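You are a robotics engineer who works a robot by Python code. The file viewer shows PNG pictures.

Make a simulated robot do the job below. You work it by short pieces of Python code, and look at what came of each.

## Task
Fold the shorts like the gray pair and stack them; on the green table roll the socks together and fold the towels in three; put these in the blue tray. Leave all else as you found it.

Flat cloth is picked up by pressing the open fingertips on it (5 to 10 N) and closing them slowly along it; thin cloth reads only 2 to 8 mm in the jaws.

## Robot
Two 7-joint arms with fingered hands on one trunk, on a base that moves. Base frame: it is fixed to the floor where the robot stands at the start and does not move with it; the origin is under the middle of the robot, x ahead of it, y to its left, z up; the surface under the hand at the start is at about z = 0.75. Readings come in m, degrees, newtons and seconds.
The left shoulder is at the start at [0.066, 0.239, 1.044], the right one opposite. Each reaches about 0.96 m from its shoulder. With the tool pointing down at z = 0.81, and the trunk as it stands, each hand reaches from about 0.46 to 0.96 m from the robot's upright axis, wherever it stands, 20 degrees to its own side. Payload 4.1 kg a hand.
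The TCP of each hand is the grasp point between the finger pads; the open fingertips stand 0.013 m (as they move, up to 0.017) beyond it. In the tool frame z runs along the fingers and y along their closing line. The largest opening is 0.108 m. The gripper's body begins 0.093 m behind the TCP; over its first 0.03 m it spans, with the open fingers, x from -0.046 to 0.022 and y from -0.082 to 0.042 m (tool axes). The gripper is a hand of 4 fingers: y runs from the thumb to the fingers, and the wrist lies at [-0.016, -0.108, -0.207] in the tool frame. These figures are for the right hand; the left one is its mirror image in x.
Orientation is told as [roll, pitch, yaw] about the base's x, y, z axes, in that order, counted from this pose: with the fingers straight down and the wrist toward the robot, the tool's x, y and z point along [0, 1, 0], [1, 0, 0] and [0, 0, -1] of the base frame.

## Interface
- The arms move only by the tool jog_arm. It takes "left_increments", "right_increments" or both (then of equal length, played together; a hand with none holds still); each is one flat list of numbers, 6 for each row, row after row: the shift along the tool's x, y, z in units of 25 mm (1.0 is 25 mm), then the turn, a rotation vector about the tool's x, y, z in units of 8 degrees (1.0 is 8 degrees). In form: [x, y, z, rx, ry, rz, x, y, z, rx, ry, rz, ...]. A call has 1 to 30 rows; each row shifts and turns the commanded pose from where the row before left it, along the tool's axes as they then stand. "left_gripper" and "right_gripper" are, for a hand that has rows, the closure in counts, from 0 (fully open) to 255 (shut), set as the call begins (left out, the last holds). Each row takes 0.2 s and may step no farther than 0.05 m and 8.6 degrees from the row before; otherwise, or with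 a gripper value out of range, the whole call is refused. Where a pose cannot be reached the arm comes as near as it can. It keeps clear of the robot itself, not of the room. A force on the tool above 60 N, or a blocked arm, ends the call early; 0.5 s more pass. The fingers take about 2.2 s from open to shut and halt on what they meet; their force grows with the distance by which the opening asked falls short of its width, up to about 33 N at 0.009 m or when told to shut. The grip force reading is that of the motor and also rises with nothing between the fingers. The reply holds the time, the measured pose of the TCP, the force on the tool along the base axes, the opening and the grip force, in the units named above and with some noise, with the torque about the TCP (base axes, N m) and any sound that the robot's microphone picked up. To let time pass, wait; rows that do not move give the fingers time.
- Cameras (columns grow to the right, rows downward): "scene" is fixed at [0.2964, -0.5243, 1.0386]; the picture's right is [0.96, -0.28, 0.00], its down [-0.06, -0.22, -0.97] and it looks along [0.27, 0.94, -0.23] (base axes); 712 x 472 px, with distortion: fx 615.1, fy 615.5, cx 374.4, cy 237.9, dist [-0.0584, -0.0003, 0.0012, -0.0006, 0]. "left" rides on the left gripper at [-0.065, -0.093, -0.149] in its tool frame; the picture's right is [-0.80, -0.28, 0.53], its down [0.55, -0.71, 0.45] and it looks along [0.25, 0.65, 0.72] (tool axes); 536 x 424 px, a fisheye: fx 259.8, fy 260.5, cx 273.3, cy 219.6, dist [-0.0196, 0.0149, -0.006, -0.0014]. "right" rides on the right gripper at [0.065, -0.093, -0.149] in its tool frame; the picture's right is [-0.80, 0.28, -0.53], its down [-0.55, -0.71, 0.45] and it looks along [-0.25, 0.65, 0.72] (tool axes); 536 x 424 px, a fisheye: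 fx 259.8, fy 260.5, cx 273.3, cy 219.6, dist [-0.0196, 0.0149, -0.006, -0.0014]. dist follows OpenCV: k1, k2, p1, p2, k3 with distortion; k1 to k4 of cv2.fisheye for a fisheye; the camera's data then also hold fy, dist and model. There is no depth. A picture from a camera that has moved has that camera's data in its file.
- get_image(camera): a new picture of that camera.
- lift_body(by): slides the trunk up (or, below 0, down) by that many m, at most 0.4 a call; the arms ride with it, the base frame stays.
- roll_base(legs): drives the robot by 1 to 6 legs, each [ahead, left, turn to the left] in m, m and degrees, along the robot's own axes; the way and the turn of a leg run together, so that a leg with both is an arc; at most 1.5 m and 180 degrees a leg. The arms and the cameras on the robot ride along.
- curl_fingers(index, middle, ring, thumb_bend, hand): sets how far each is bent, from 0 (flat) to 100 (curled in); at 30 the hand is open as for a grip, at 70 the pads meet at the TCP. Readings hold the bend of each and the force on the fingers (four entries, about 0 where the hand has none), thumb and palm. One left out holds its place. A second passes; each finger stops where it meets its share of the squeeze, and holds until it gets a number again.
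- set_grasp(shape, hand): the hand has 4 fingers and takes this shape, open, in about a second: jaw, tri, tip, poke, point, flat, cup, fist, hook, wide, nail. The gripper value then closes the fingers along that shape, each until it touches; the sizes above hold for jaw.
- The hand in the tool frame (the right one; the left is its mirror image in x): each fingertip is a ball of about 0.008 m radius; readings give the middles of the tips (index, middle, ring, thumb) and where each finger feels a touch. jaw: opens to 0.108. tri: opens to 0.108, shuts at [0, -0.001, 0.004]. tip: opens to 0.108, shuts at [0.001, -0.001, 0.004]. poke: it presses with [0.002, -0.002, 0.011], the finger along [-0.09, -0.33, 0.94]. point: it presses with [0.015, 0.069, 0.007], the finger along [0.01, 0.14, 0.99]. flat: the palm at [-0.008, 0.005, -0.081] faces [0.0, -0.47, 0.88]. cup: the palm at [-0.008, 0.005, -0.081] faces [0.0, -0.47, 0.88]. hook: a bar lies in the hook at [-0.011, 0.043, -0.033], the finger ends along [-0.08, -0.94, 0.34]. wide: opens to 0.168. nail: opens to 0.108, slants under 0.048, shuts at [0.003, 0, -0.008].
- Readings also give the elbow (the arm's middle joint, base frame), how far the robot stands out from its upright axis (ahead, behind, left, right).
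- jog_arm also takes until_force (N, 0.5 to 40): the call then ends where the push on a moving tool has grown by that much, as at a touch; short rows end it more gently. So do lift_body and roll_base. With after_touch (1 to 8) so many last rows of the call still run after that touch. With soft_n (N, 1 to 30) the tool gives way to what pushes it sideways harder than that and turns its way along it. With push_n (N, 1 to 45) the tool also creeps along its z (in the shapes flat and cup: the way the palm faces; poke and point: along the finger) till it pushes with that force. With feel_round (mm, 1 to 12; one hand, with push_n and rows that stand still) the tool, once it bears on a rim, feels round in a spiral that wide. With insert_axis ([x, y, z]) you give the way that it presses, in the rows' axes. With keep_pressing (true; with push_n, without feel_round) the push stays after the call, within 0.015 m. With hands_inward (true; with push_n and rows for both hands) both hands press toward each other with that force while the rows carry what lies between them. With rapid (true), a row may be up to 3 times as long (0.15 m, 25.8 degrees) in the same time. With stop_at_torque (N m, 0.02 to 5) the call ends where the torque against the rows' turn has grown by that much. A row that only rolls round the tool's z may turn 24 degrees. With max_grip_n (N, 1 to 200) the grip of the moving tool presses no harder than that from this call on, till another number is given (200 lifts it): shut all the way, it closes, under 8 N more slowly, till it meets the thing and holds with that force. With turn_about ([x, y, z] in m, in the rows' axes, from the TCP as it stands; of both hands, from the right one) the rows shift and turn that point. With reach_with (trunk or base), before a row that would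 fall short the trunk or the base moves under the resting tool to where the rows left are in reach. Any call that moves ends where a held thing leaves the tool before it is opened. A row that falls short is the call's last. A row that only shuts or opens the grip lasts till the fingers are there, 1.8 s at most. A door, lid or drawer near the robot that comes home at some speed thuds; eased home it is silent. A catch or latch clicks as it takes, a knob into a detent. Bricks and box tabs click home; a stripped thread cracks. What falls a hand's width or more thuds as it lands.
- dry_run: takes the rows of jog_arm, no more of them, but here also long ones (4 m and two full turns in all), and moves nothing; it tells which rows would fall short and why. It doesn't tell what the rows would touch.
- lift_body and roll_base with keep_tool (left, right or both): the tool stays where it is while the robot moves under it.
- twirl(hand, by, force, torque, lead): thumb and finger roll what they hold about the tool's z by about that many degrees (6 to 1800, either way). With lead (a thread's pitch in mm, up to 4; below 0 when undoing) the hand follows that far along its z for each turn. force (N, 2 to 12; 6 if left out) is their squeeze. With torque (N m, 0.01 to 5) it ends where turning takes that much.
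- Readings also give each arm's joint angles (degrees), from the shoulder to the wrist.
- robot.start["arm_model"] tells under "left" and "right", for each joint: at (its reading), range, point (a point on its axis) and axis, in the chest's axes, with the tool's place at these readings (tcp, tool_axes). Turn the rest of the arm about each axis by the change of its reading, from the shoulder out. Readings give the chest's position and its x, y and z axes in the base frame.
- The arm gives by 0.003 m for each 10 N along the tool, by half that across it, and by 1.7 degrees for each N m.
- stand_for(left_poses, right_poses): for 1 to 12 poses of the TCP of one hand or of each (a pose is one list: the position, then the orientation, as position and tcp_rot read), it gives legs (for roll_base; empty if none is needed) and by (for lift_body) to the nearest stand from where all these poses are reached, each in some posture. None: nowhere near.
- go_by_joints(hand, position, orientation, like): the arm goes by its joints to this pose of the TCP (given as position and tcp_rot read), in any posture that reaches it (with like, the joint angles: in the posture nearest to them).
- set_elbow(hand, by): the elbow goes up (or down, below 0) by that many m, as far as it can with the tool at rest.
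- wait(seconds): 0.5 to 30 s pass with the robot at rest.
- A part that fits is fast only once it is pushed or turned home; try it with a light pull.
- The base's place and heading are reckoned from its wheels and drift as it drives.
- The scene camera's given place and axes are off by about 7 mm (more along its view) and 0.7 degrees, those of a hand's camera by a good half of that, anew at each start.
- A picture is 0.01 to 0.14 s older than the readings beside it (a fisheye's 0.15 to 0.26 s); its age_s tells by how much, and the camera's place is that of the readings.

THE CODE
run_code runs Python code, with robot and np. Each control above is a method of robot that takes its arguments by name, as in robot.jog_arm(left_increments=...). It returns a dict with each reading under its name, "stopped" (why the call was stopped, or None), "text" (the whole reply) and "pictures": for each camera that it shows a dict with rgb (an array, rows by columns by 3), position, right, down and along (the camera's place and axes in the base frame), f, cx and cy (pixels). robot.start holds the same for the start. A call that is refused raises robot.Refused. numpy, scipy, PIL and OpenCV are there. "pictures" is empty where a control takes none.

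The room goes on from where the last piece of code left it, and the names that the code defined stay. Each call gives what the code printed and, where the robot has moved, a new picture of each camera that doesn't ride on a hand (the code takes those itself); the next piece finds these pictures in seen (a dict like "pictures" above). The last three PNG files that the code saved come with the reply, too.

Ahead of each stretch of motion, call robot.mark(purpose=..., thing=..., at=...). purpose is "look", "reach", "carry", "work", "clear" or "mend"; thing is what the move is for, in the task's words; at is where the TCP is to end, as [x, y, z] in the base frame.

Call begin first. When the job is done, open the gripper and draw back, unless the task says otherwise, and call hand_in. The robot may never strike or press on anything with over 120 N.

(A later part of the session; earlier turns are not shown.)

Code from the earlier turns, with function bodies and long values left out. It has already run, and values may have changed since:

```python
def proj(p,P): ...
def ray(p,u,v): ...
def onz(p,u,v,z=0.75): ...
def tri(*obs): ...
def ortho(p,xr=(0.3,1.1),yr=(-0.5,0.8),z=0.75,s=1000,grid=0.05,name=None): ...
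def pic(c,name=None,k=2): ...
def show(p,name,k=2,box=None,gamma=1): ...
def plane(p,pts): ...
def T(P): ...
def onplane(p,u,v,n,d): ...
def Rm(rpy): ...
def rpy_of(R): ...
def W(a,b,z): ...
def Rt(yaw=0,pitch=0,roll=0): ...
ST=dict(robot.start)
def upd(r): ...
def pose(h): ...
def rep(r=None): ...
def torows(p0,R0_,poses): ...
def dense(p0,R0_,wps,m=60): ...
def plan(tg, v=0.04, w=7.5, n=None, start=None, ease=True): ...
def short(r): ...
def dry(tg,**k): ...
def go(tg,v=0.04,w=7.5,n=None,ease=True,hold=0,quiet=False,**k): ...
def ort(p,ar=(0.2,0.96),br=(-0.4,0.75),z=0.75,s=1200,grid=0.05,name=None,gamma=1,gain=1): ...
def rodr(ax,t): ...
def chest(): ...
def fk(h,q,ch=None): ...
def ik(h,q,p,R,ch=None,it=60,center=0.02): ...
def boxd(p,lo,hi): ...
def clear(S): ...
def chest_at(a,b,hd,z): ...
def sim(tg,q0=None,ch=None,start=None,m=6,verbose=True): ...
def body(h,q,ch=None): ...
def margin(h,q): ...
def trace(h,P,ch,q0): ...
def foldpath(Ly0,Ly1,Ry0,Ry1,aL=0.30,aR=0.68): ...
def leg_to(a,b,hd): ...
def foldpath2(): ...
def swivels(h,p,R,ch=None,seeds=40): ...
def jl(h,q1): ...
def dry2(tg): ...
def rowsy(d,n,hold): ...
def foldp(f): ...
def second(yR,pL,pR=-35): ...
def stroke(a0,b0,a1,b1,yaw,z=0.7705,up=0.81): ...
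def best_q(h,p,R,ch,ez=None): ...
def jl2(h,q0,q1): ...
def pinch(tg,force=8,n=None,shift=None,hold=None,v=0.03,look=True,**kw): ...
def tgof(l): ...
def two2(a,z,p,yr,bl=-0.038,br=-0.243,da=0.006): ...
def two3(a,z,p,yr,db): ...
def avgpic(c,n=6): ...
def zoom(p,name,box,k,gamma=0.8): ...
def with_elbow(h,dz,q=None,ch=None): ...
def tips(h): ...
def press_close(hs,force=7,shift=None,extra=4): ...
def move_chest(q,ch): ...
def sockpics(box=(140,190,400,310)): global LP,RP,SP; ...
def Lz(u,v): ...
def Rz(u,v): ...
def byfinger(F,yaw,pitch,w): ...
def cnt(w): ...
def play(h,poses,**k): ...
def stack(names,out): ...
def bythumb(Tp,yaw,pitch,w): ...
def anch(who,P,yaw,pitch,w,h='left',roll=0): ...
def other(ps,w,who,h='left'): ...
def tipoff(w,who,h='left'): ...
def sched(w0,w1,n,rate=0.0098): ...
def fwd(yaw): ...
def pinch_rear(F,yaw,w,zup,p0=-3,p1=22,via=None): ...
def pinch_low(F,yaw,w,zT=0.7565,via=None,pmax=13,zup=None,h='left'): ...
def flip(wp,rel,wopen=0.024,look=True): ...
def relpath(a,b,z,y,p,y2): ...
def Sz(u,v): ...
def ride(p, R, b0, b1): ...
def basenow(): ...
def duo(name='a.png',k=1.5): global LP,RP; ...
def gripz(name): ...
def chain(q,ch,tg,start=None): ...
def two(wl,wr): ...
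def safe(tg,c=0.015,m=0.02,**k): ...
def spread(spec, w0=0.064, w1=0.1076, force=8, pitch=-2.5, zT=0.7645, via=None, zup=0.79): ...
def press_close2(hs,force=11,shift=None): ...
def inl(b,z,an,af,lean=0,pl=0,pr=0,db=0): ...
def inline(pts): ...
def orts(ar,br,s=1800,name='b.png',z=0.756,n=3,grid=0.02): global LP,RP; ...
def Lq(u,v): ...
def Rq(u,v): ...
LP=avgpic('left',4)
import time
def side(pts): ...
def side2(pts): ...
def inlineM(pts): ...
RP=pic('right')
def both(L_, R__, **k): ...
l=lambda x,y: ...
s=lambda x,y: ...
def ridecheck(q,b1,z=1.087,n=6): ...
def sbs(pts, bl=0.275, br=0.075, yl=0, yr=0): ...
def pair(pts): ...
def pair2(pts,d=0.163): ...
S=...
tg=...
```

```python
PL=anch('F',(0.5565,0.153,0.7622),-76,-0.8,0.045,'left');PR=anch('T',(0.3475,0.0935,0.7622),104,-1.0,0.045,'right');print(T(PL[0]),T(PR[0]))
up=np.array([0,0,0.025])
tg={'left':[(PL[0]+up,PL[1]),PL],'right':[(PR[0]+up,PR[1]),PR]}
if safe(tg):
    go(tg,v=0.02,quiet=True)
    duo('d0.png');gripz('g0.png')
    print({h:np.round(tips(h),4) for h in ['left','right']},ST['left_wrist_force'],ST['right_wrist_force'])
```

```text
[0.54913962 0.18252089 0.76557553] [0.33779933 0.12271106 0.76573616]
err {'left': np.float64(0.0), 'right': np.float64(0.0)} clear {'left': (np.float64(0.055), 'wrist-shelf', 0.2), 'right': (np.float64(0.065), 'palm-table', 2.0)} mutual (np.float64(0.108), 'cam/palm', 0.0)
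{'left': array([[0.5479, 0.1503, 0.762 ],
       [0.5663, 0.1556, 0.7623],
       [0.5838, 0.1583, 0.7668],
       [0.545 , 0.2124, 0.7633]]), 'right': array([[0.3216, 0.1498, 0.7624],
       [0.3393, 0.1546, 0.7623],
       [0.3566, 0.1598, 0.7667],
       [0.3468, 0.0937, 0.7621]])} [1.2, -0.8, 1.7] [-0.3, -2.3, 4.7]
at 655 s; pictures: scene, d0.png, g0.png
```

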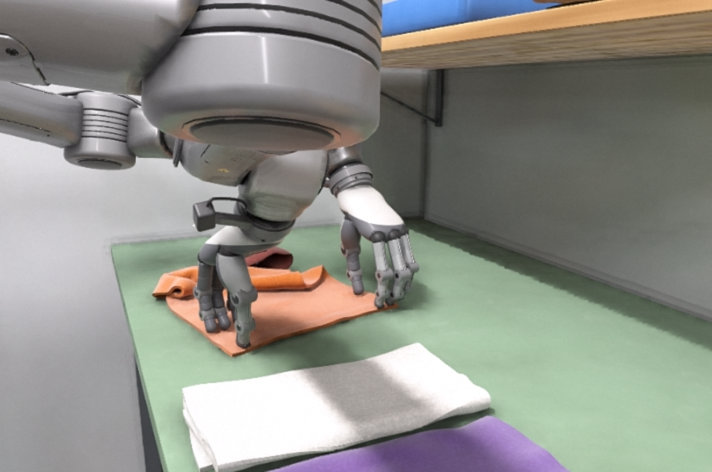

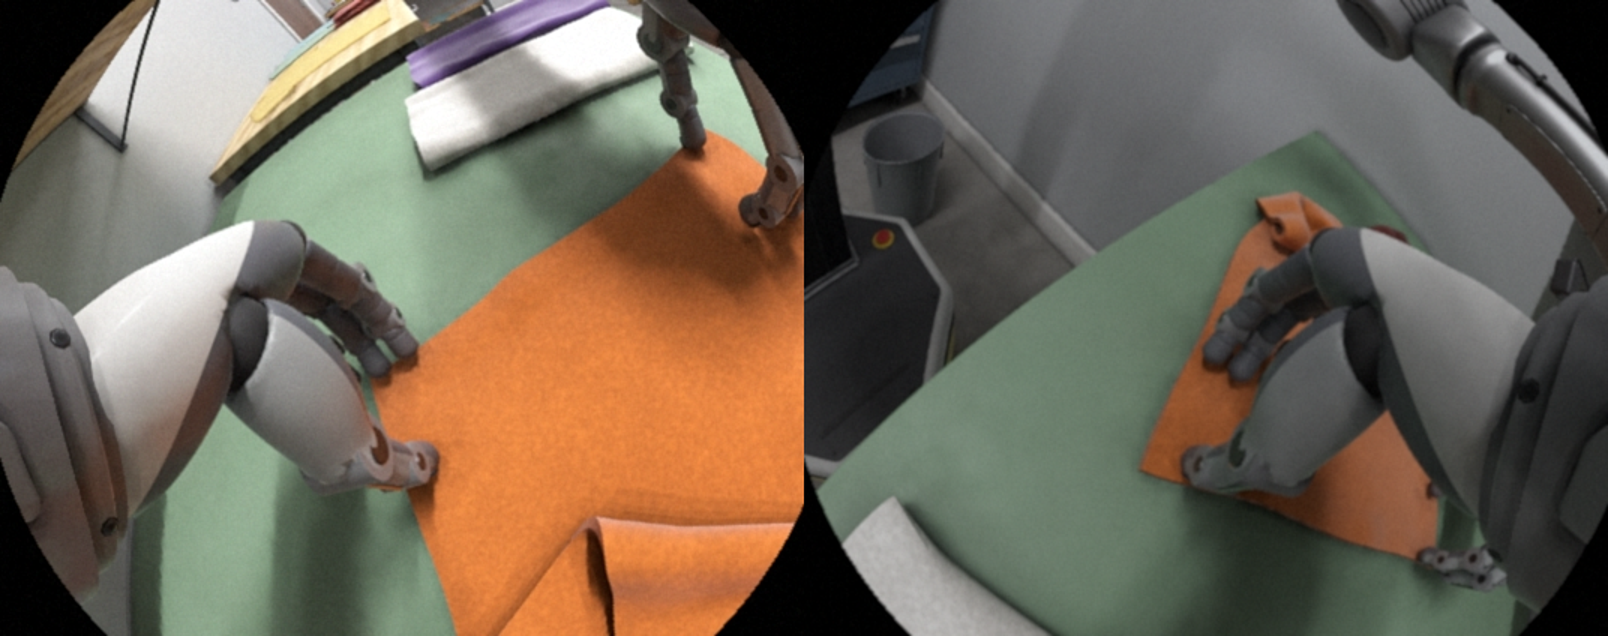

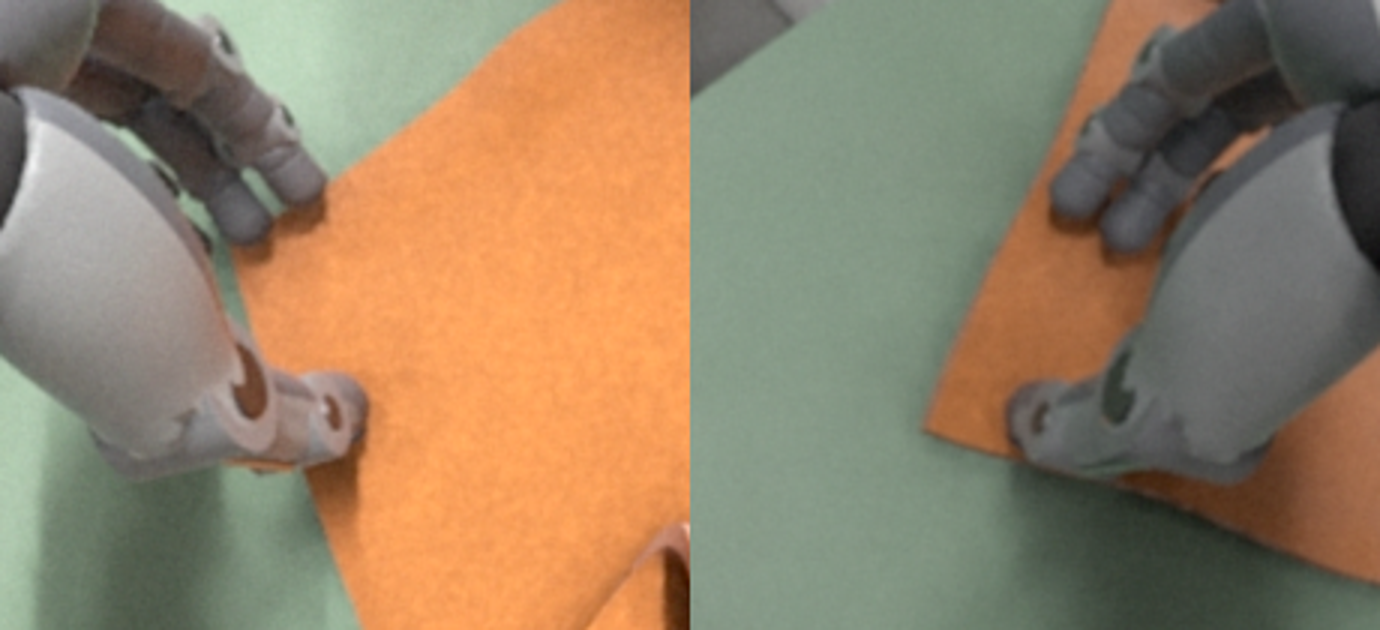

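```python
dn=W(-0.001,0.004,0)-W(0,0,0)
r=robot.jog_arm(left_increments=torows(*pose('left'),[(PL[0]+dn*0.5+[0,0,0.004],PL[1]),(PL[0]+dn+[0,0,0.003],PL[1]),(PL[0]+dn,PL[1])]),right_increments=torows(*pose('right'),[(PR[0]+dn*0.5+[0,0,0.004],PR[1]),(PR[0]+dn+[0,0,0.003],PR[1]),(PR[0]+dn,PR[1])]));upd(r)
press_close2(['left','right'],13)
tl,tr=T(pose('left')[0]),T(pose('right')[0]);print(tl,tr,np.linalg.norm(tl-tr))
robot.mark(purpose='work',thing='orange towel',at=W(0.29,0.02,1.145).tolist())
tg=two([(tl[0]-0.002,tl[1],0.788,-76,-0.8),(0.525,0.16,0.825,-79,0)],[(tr[0]-0.002,tr[1],0.788,104,-1),(0.315,0.115,0.825,101,0)])
if safe(tg): go(tg,v=0.016)
duo('d1.png');gripz('g1.png')
```

```text
pressed {'left': ([0.7611, 0.7616, 0.7652, 0.7616], [-0.4, 0.6, 13.4]), 'right': ([0.761, 0.7616, 0.7662, 0.7617], [0.5, -3.2, 11.7])} None
closed {'left': ([[0.5399, 0.1839, 0.7612], [0.5565, 0.1876, 0.7599], [0.5751, 0.1897, 0.7635], [0.5439, 0.1989, 0.7628]], [0.0, -2.6, 10.7], 0.0), 'right': ([[0.3306, 0.1237, 0.7616], [0.3474, 0.1287, 0.7613], [0.3654, 0.1338, 0.7662], [0.3423, 0.1101, 0.7618]], [-0.1, -0.8, 11.7], 0.0)}
[0.54795743 0.18456612 0.7642    ] [0.33788852 0.12660662 0.7651    ] 0.21791984765046066
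err {'left': np.float64(0.0), 'right': np.float64(0.0)} clear {'left': (np.float64(0.045), 'wrist-shelf', 2.0), 'right': (np.float64(0.067), 'palm-table', 0.0)} mutual (np.float64(0.11), 'cam/palm', 2.0)
t 662.1 stopped None
  left T [0.5251 0.1609 0.8191] rpy [ -0.1  -0.1 -78.8] F [1.2, -0.2, -0.7] w 0.0 ff 33.7 elb [0.22 0.44 1.01] q [59.4, 50.2, -47.9, 87.4, 95.9, -68.2, -35.8]
  right T [0.3147 0.1144 0.8201] rpy [  0.2  -0.3 101.2] F [0.2, -0.9, -0.6] w 0.0 ff 32.5 elb [ 0.27 -0.31  1.12] q [88.3, 30.7, -86.3, 109.3, 95.1, -39.8, -11.8]
  base [-0.1824, -0.0403, 6.9] chest [-0.1799, -0.0311, 1.0864]
at 662 s; pictures: scene, d1.png, g1.png
```

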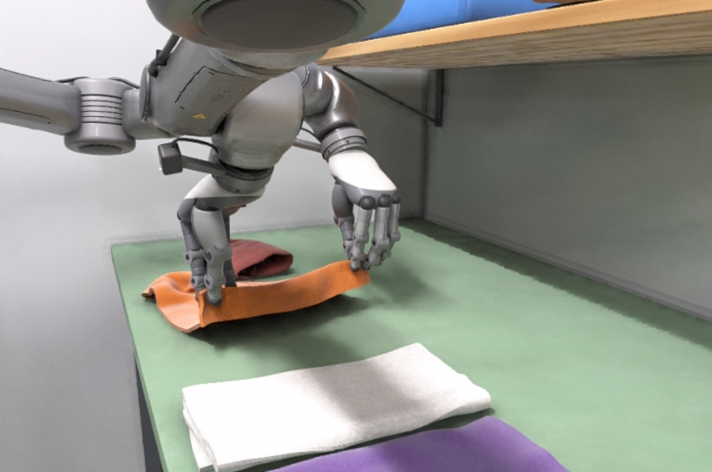

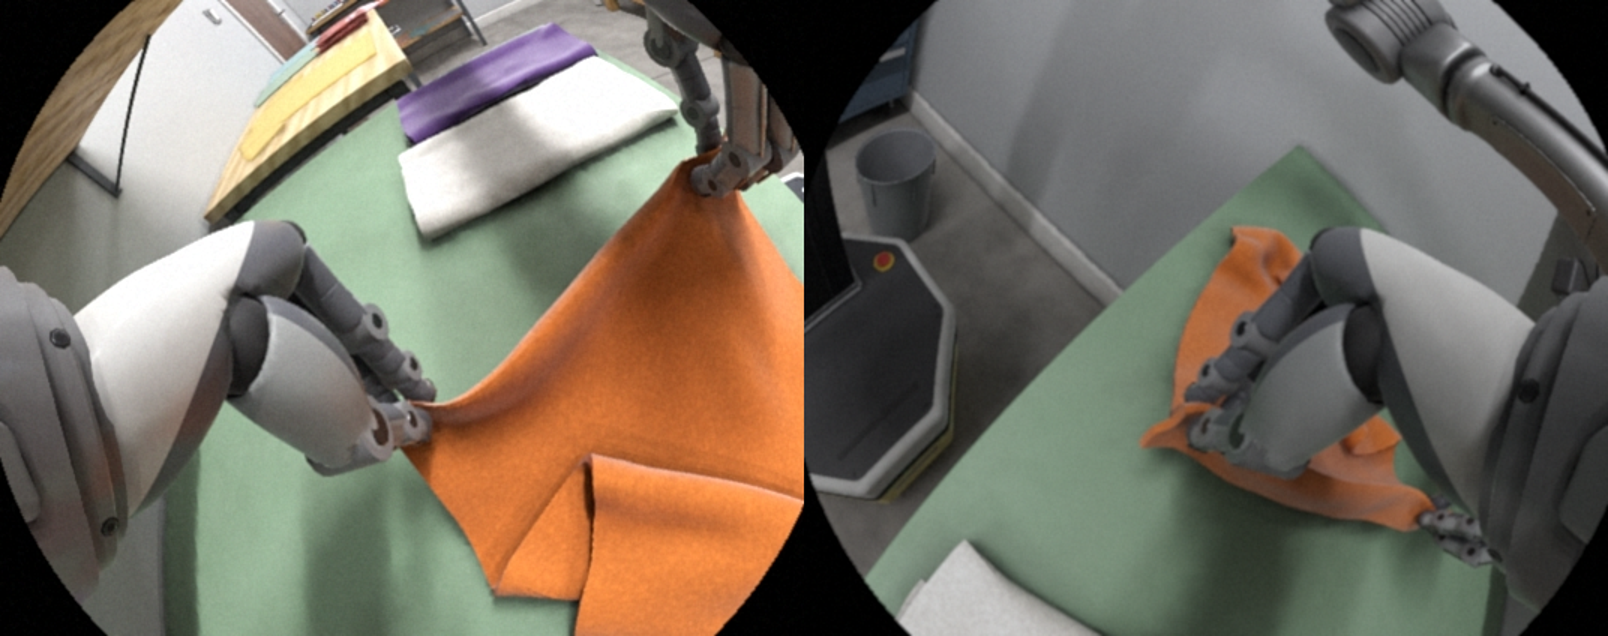

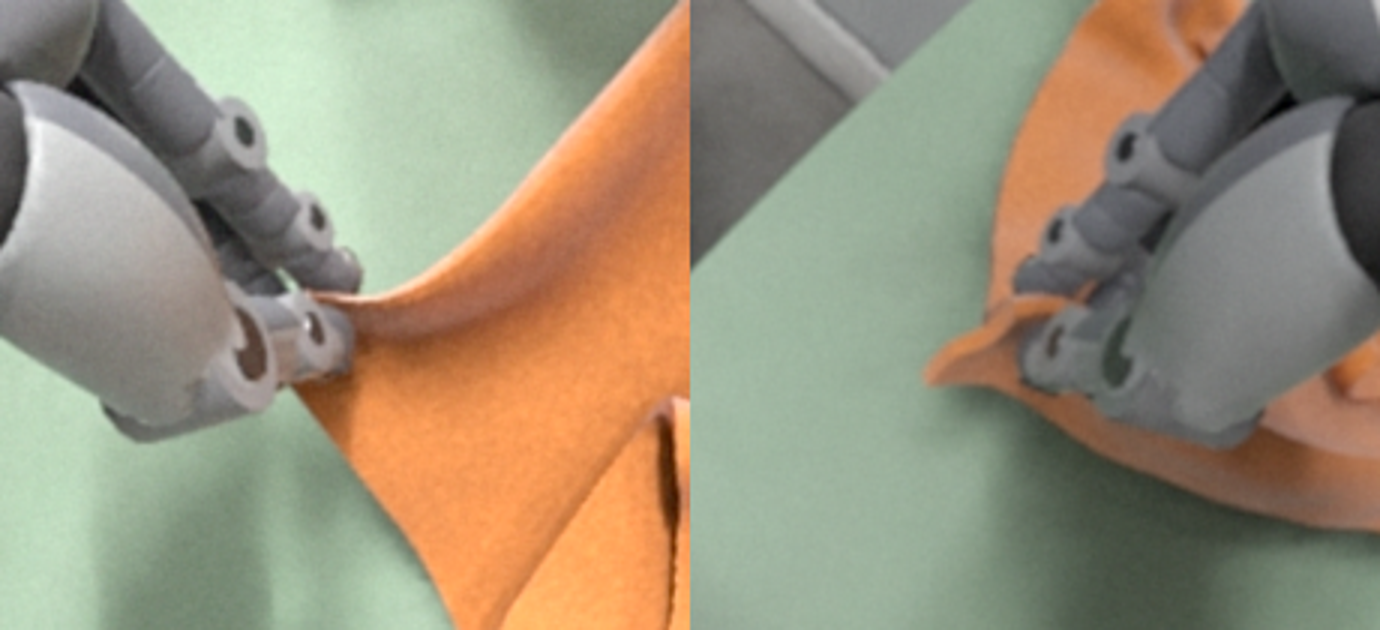

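```python
tg={'left':[(W(a,b,z),Rt(y,0,ln)) for a,b,z,y,ln in [(0.505,0.135,0.91,-84,3),(0.498,0.10,1.04,-89,8),(0.498,0.055,1.13,-90,10),(0.498,0.015,1.145,-90,10)]],
    'right':[(W(a,b,z),Rt(y,0,-ln)) for a,b,z,y,ln in [(0.294,0.11,0.91,96,3),(0.286,0.095,1.04,91,8),(0.286,0.055,1.13,90,10),(0.286,0.015,1.145,90,10)]]}
if safe(tg,verbose=2):
    go(tg,v=0.025,hold=3)
    time.sleep(1.0)
    duo('d1.png')
```

```text
0 {'left': ([59, 50, -48, 87, 96, -68, -36], [0.22, 0.44, 1.01]), 'right': ([88, 31, -86, 109, 95, -40, -12], [0.27, -0.32, 1.11])}
1 {'left': ([66, 53, -46, 94, 99, -73, -33], [0.23, 0.44, 1.05]), 'right': ([93, 36, -80, 119, 89, -44, 4], [0.26, -0.34, 1.16])}
2 {'left': ([78, 53, -44, 94, 104, -79, -31], [0.25, 0.42, 1.12]), 'right': ([103, 42, -70, 123, 95, -52, 11], [0.24, -0.36, 1.24])}
3 {'left': ([90, 49, -46, 87, 107, -82, -29], [0.26, 0.38, 1.18]), 'right': ([106, 48, -61, 120, 107, -60, 6], [0.21, -0.39, 1.27])}
4 {'left': ([94, 45, -48, 84, 106, -81, -27], [0.27, 0.35, 1.2]), 'right': ([104, 53, -56, 121, 111, -64, 3], [0.2, -0.42, 1.26])}
err {'left': np.float64(0.0), 'right': np.float64(0.0)} clear {'left': (np.float64(0.037), 'wrist-shelf', 0.5), 'right': (np.float64(0.121), 'palm-table', 0.0)} mutual (np.float64(0.093), 'cam/palm', 3.0)
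t 667.3 stopped None
  left T [0.4976 0.0134 1.1442] rpy [ 10.    0.4 -90. ] F [0.3, -0.3, -0.9] w 0.0 ff 32.9 elb [0.27 0.34 1.18] q [91.4, 42.9, -43.4, 84.4, 102.7, -84.7, -25.2]
  right T [0.2858 0.0168 1.1446] rpy [-9.9  0.4 90. ] F [-0.7, -2.8, 1.2] w 0.0 ff 33.4 elb [ 0.18 -0.42  1.3 ] q [111.5, 55.9, -65.4, 121.4, 115.1, -57.4, 0.2]
  base [-0.1824, -0.0403, 6.9] chest [-0.1801, -0.0322, 1.0871]
at 669 s; pictures: scene, d1.png
```

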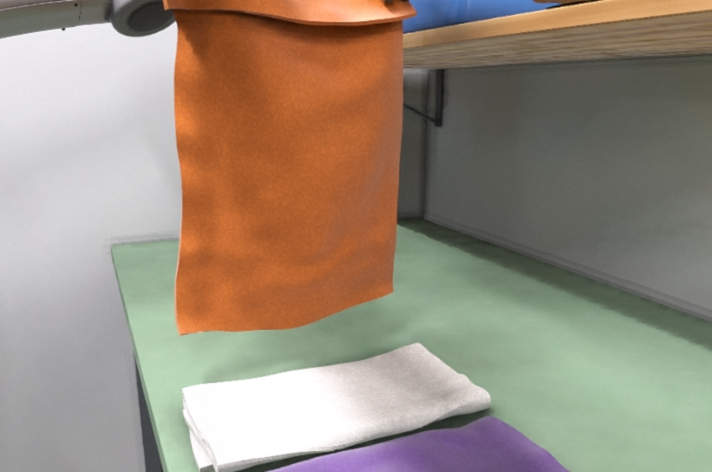

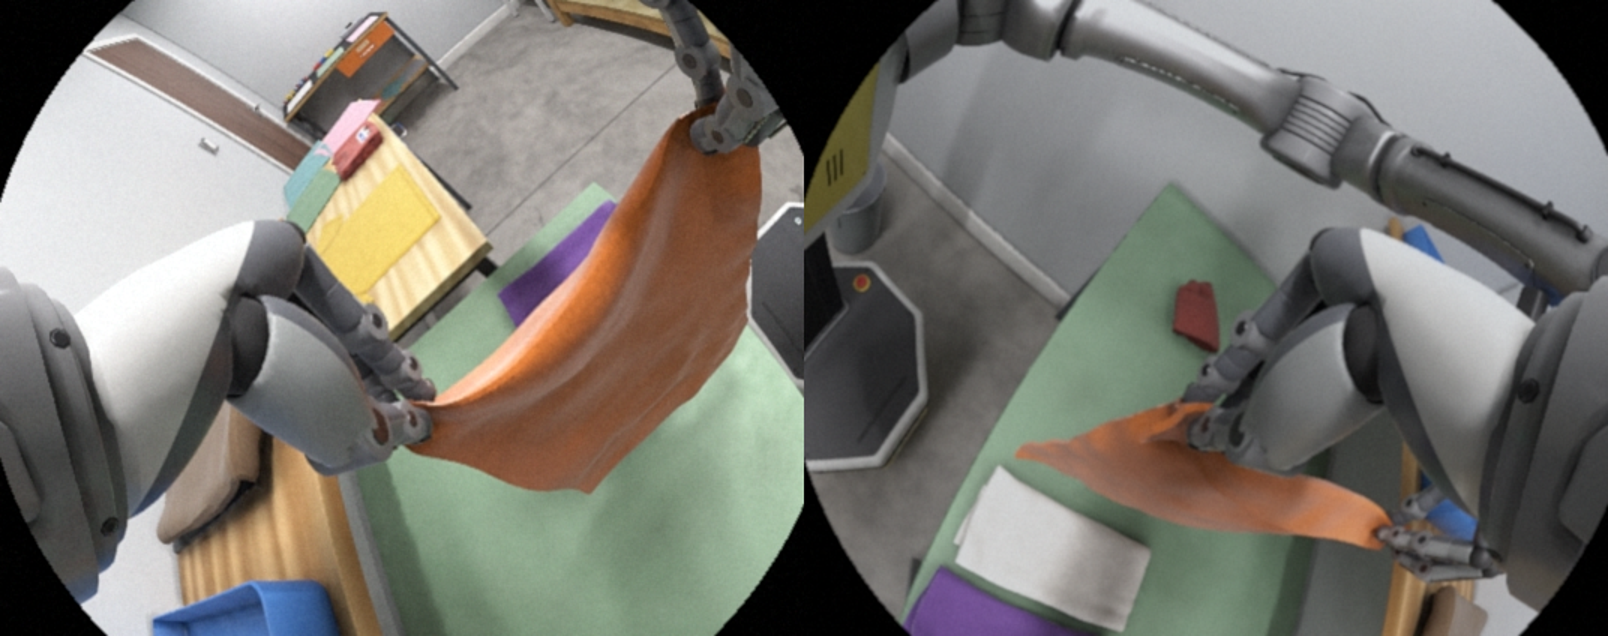

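```python
import inspect, time
print(pose('left'), pose('right'))
```

```text
(array([0.4891, 0.0928, 1.1442]), array([[ 0.97233327,  0.15987729,  0.1703152 ],
       [ 0.15625554, -0.98711221,  0.03454984],
       [ 0.17364395, -0.00698126, -0.98478375]])) (array([0.2794, 0.0623, 1.1446]), array([[-0.97224524, -0.15987729,  0.170817  ],
       [-0.15868529,  0.98711221,  0.02069939],
       [-0.17192491, -0.00698126, -0.98508532]]))
at 669 s; pictures: none, as the robot has not moved
```

```python
duo('a.png'); SP=avgpic('scene',4); zoom(SP,'b.png',(0,0,712,472),2)
```

```text
at 670 s; pictures: a.png, b.png
```

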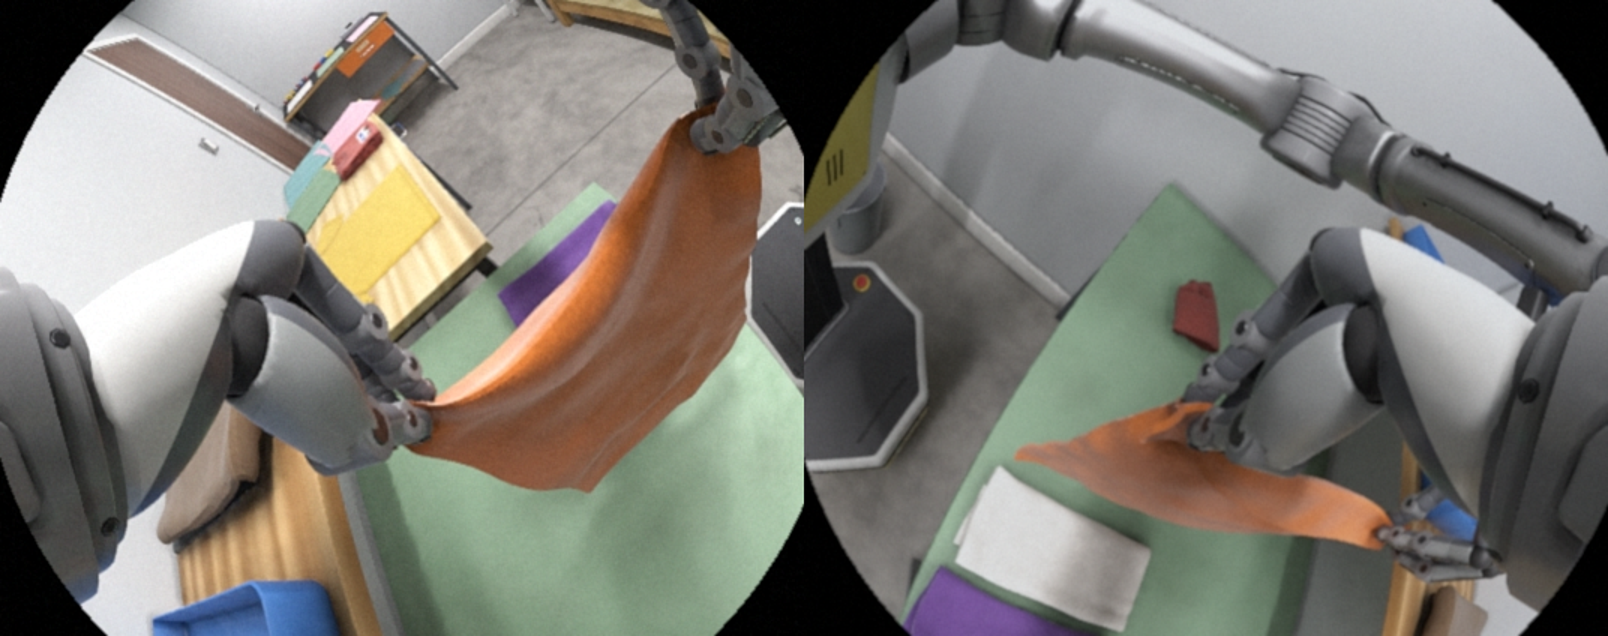

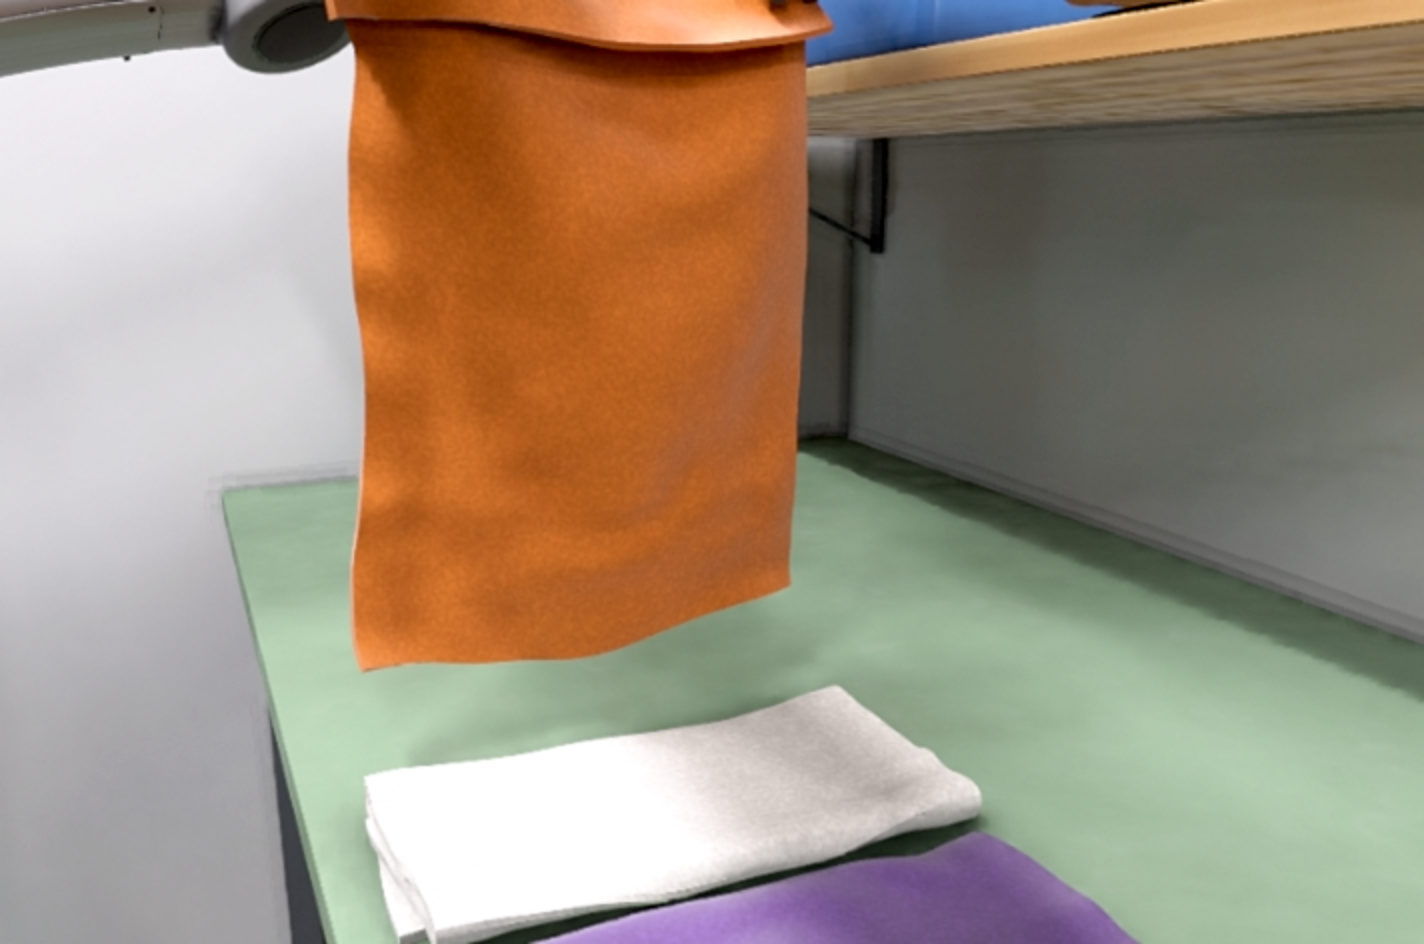

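```python
X,e=tri((SP,180.5,335.5),(RP,(1015-804)/1.5,458/1.5));print('near',np.round(T(X),3),e)
X,e=tri((SP,395,292.5),(LP,591/1.5,492/1.5));print('far',np.round(T(X),3),e)
print(tips('left'),tips('right'))
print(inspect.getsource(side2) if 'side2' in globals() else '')
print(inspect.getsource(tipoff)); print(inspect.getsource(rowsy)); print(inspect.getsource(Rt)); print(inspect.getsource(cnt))
```

```text
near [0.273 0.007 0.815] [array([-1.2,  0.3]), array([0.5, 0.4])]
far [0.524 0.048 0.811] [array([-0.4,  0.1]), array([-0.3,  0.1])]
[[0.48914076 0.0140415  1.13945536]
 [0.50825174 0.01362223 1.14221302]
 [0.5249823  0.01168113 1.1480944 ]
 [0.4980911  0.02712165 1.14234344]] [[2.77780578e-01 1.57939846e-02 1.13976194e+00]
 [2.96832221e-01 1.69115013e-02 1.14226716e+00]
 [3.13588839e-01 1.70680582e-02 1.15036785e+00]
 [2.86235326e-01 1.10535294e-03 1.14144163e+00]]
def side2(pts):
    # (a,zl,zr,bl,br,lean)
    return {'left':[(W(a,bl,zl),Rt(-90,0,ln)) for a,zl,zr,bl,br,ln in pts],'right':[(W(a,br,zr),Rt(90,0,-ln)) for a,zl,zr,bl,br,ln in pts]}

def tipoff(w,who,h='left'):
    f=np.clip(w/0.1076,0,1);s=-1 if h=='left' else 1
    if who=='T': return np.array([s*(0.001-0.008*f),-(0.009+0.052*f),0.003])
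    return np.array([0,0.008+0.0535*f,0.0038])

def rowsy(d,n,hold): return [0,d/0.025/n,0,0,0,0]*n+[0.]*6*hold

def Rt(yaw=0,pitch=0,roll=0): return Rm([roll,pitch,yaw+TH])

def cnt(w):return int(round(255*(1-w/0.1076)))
at 670 s; pictures: none, as the robot has not moved
```

```python
an,af=0.286,0.498
pts=[(0.016,1.106,an,af,10),(0.036,1.085,an,af,10),(0.086,1.054,an,af,10),(0.156,0.988,an,af,8),(0.223,0.927,an,af,6),(0.283,0.895,an,af,5)]
tg=inlineM(pts)
full=inlineM(pts+[(0.33,0.895,an,af,5),(0.32,0.826,an,af,3),(0.28,0.823,an,af,2),(0.23,0.774,an,af,0)])
sim(full,verbose=2);
```

```text
0 {'left': ([92, 43, -44, 84, 103, -84, -25], [0.27, 0.34, 1.18]), 'right': ([111, 56, -65, 121, 115, -58, 0], [0.18, -0.42, 1.3])}
1 {'left': ([89, 45, -47, 88, 103, -79, -26], [0.27, 0.36, 1.17]), 'right': ([105, 55, -65, 125, 108, -56, 3], [0.19, -0.43, 1.27])}
2 {'left': ([86, 48, -48, 90, 104, -77, -27], [0.26, 0.38, 1.16]), 'right': ([103, 51, -65, 126, 102, -56, 7], [0.21, -0.41, 1.25])}
3 {'left': ([81, 53, -48, 94, 105, -76, -31], [0.25, 0.42, 1.14]), 'right': ([102, 43, -68, 124, 93, -55, 13], [0.24, -0.36, 1.23])}
4 {'left': ([73, 59, -47, 95, 108, -74, -39], [0.22, 0.46, 1.11]), 'right': ([98, 31, -73, 118, 82, -53, 19], [0.27, -0.3, 1.19])}
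5 {'left': ([65, 63, -46, 92, 110, -74, -49], [0.19, 0.49, 1.08]), 'right': ([95, 19, -77, 109, 76, -51, 21], [0.28, -0.23, 1.14])}
6 {'left': ([61, 65, -45, 88, 112, -77, -57], [0.17, 0.51, 1.07]), 'right': ([94, 10, -78, 98, 75, -50, 19], [0.27, -0.17, 1.12])}
7 {'left': ([59, 67, -43, 83, 114, -80, -63], [0.16, 0.52, 1.07]), 'right': ([96, 3, -77, 89, 77, -50, 16], [0.26, -0.12, 1.12])}
8 {'left': ([55, 63, -44, 81, 111, -77, -65], [0.17, 0.51, 1.04]), 'right': ([90, 2, -82, 88, 73, -46, 16], [0.26, -0.13, 1.07])}
9 {'left': ([56, 60, -45, 84, 108, -76, -60], [0.18, 0.49, 1.03]), 'right': ([87, 7, -82, 95, 71, -47, 17], [0.27, -0.17, 1.06])}
10 {'left': ([55, 54, -47, 83, 104, -73, -57], [0.2, 0.47, 1.0]), 'right': ([80, 13, -84, 100, 68, -45, 15], [0.27, -0.22, 1.03])}
err {'left': np.float64(0.0), 'right': np.float64(0.0)} clear {'left': (np.float64(0.043), 'wrist-shelf', 5.3), 'right': (np.float64(0.073), 'palm-table', 10.0)} mutual (np.float64(0.077), 'fore/palm', 7.0)
at 670 s; pictures: none, as the robot has not moved
```

```python
robot.mark(purpose='work',thing='orange towel',at=W(0.392,0.283,0.895).tolist())
go(tg,v=0.022)
duo('a.png'); orts((0.22,0.60),(-0.05,0.40),s=1700)
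```

```text
t 674.8 stopped None
  left T [0.499  0.2832 0.8939] rpy [  5.    0.1 -90.1] F [0.7, -1.0, -0.7] w 0.0 ff 32.7 elb [0.17 0.51 1.05] q [58.1, 63.1, -39.3, 88.6, 108.3, -79.5, -55.3]
  right T [0.2877 0.2843 0.8964] rpy [-5.1 -0.1 89.6] F [-0.4, -2.4, 2.9] w 0.0 ff 33.7 elb [ 0.27 -0.16  1.17] q [101.7, 11.6, -85.5, 99.4, 77.7, -40.9, 23.4]
  base [-0.1824, -0.0403, 6.9] chest [-0.1804, -0.0299, 1.0871]
at 675 s; pictures: scene, a.png, b.png
```

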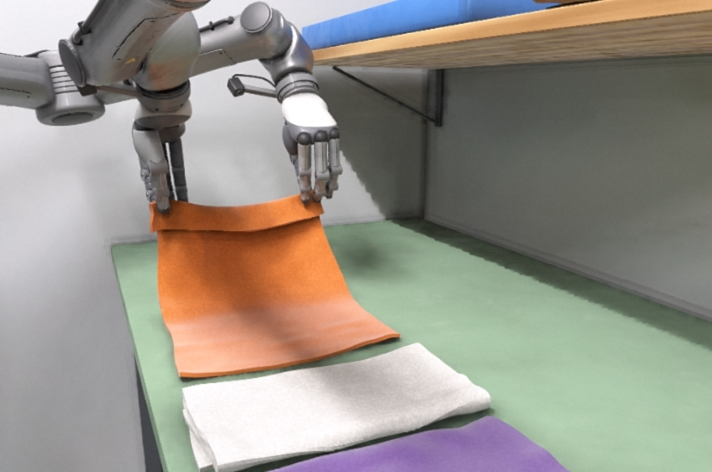

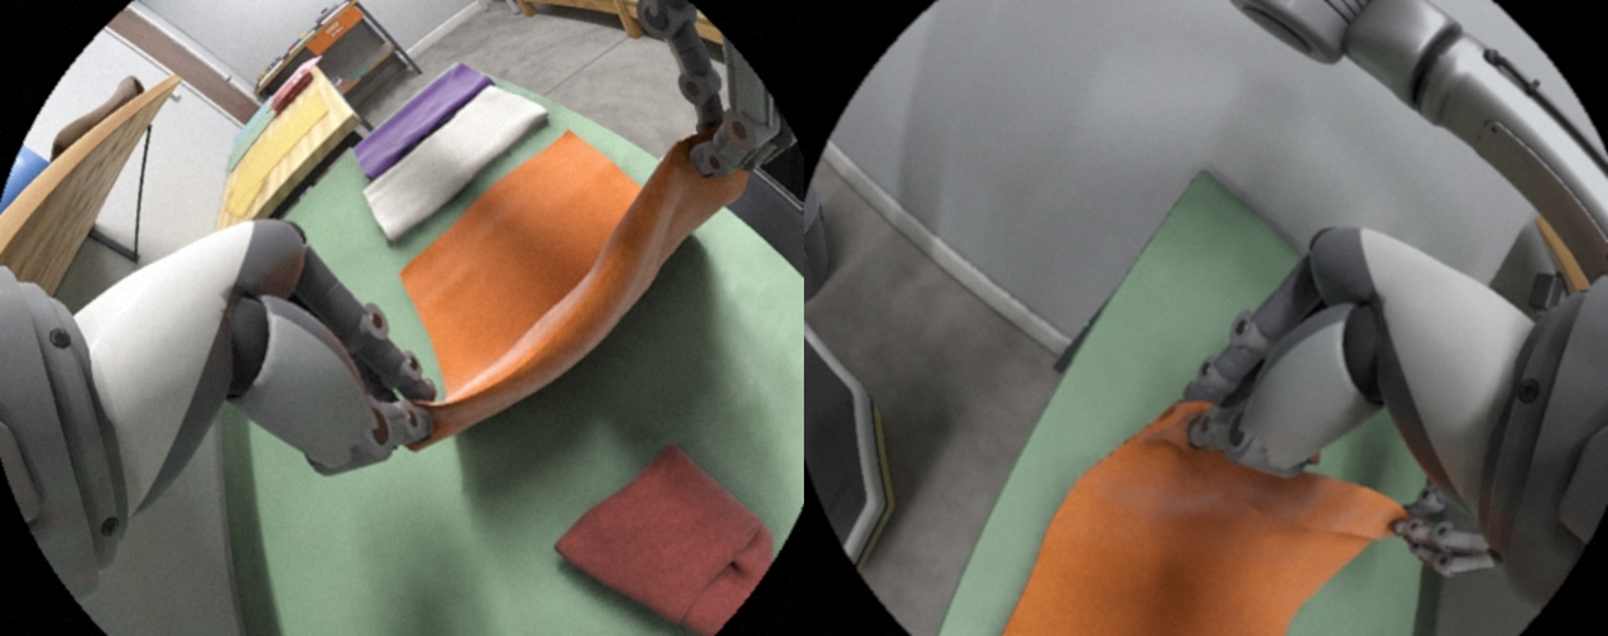

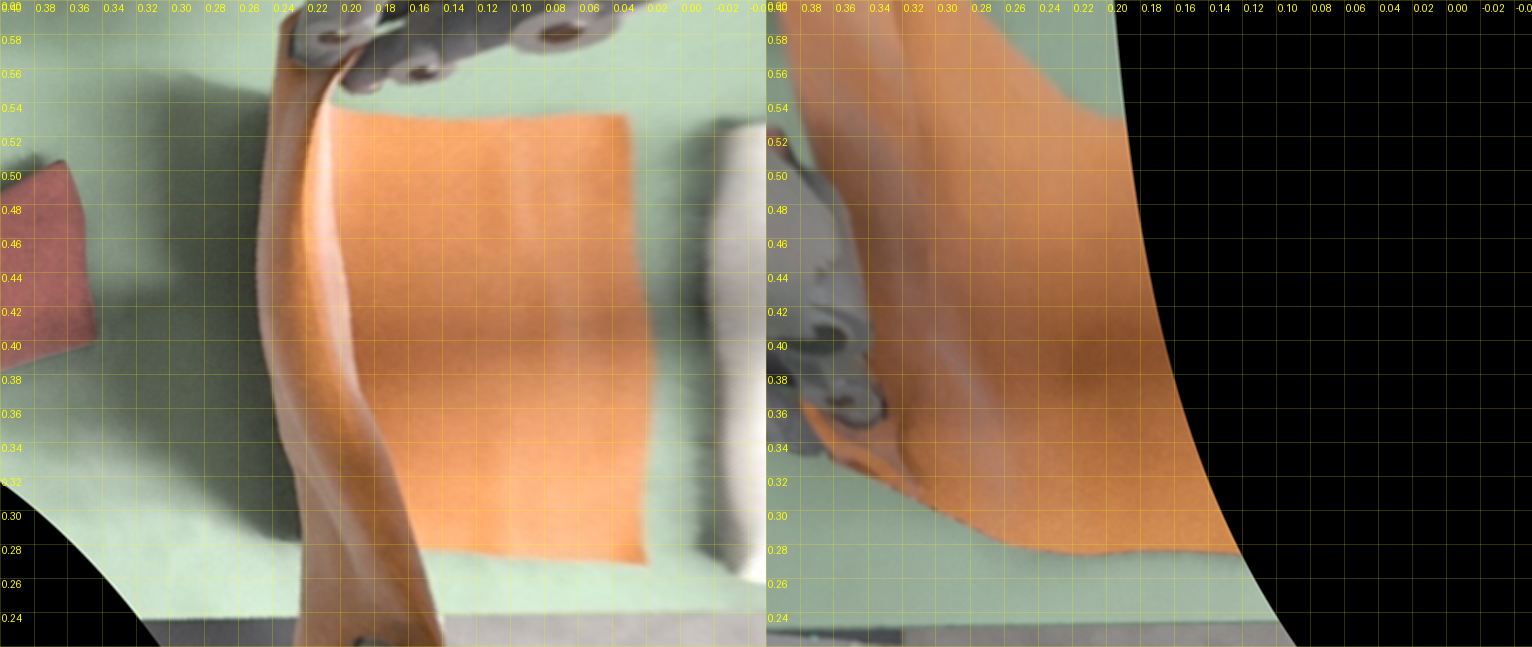

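```python
def inl2(pts,d=0.004):
    return {'left':[(W(af,b+d,z),Rt(-90,0,ln)) for b,z,an,af,ln in pts],'right':[(W(an,b-d,z),Rt(90,0,-ln)) for b,z,an,af,ln in pts]}
an,af=0.288,0.503
pts=[(0.291,0.86,an,af,4),(0.291,0.83,an,af,3),(0.260,0.823,an,af,2),(0.233,0.813,an,af,1),(0.214,0.796,an,af,0),(0.206,0.775,an,af,0)]
tg=inl2(pts)
if safe(tg):
    robot.mark(purpose='work',thing='orange towel',at=W(0.395,0.206,0.775).tolist())
    go(tg,v=0.016)
    duo('a.png'); orts((0.22,0.60),(-0.05,0.40),s=1700)
```

```text
err {'left': np.float64(0.0), 'right': np.float64(0.0)} clear {'left': (np.float64(0.042), 'wrist-shelf', 0.7), 'right': (np.float64(0.074), 'palm-table', 6.0)} mutual (np.float64(0.088), 'fore/palm', 0.0)
t 677.7 stopped None
  left T [0.5031 0.209  0.775 ] rpy [  0.2  -0.4 -90. ] F [-0.5, -1.6, 2.6] w 0.0 ff 32.7 elb [0.2  0.46 0.99] q [54.6, 51.6, -45.7, 83.9, 101.6, -73.1, -54.3]
  right T [0.2881 0.2021 0.7754] rpy [ 0.1  0.1 90.3] F [0.7, -2.1, 6.3] w 0.0 ff 33.0 elb [ 0.28 -0.24  1.08] q [88.1, 18.0, -93.5, 104.9, 69.5, -34.8, 20.9]
  base [-0.1824, -0.0403, 6.9] chest [-0.1804, -0.0306, 1.0867]
at 678 s; pictures: scene, a.png, b.png
```

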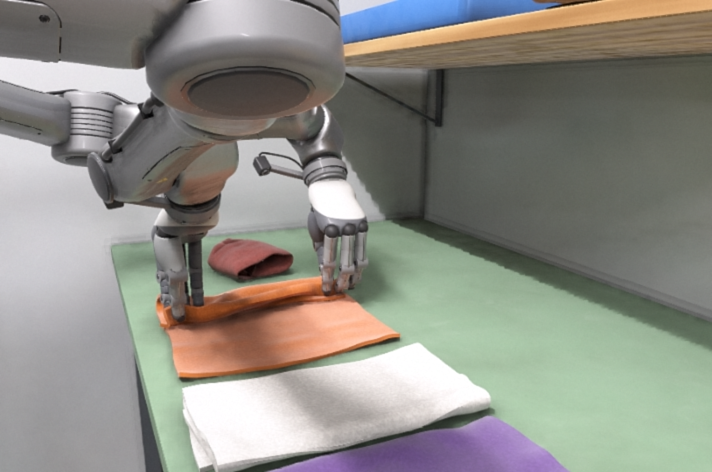

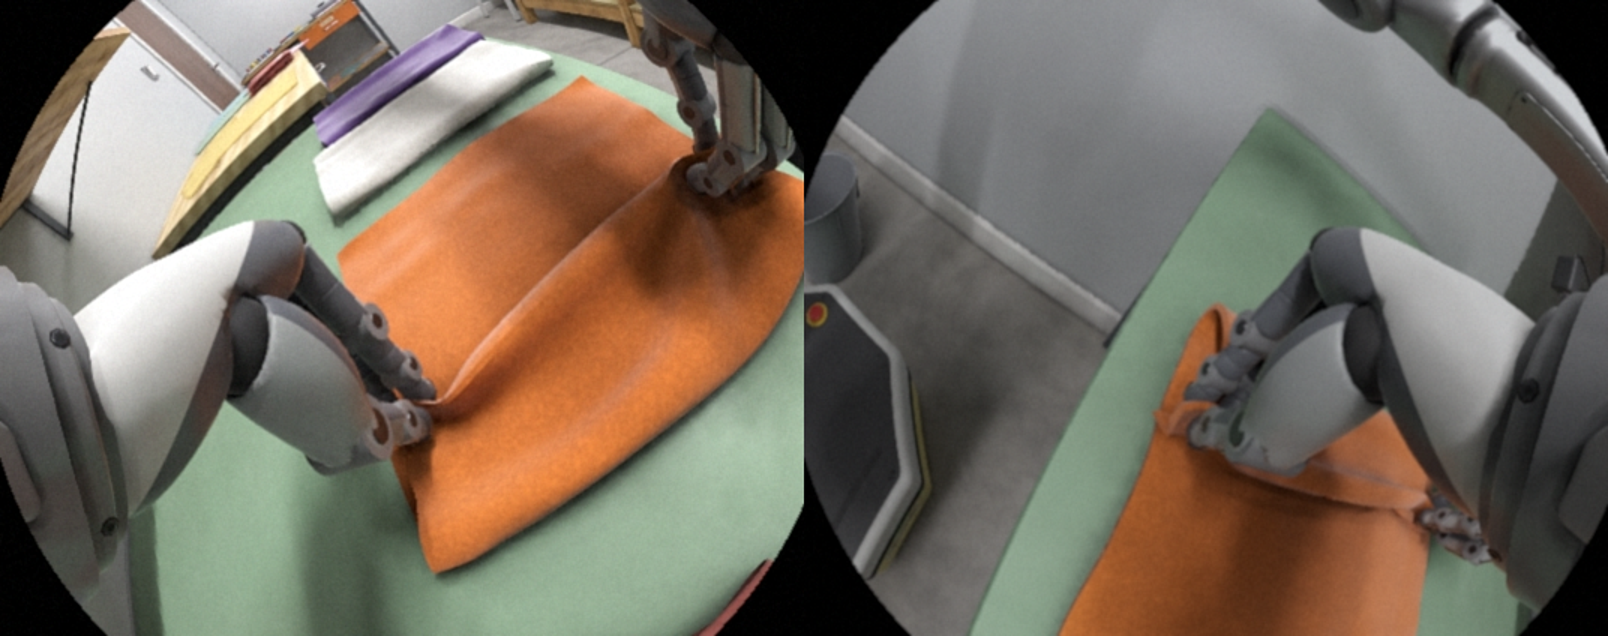

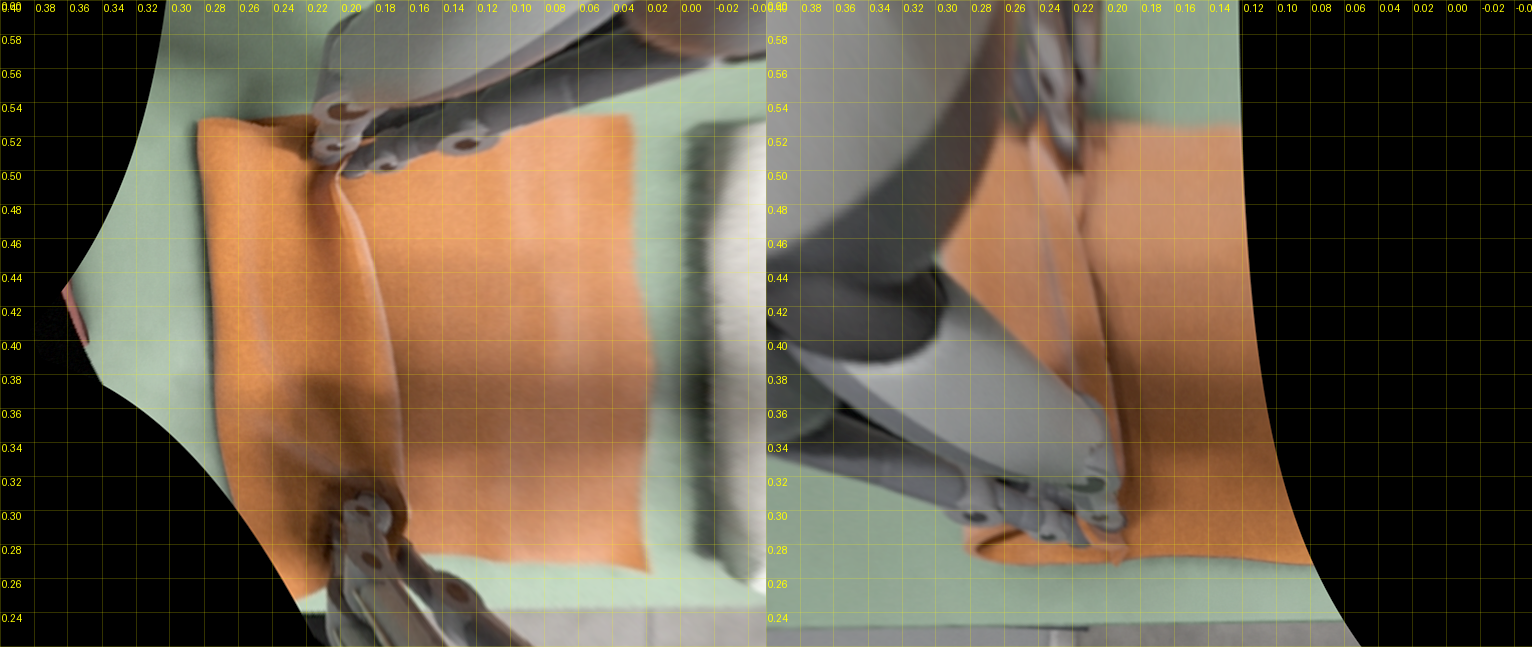

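```python
go(inl2([(0.197,0.778,an,af,0),(0.188,0.773,an,af,0)]),v=0.01,quiet=True)
bs=[(0.186,0.771),(0.181,0.770),(0.175,0.770),(0.170,0.770),(0.168,0.771),(0.168,0.785),(0.172,0.805),(0.18,0.82)]
robot.mark(purpose='clear',thing='orange towel',at=W(0.395,0.18,0.82).tolist())
both([(af,b+0.004,z,-90,0) for b,z in bs],[(an,b-0.004,z,90,0) for b,z in bs],left_gripper=cnt(0.038),right_gripper=cnt(0.037)); rep()
duo('a.png'); orts((0.22,0.60),(-0.05,0.40),s=1700)
```

```text
t 680.7 stopped None
  left T [0.503  0.1836 0.8192] rpy [ -0.1  -0.2 -90. ] F [1.4, -0.5, -1.6] w 0.0374 ff 0.0 elb [0.21 0.45 1.01] q [58.2, 51.5, -45.5, 86.7, 102.0, -74.8, -48.6]
  right T [0.2882 0.1757 0.8188] rpy [-0.1 -0.1 90. ] F [-0.5, -3.4, -0.1] w 0.0367 ff 0.1 elb [ 0.28 -0.26  1.12] q [91.7, 23.7, -92.0, 111.0, 72.6, -35.4, 21.4]
  base [-0.1824, -0.0403, 6.9] chest [-0.1803, -0.0305, 1.0874]
at 681 s; pictures: scene, a.png, b.png
```

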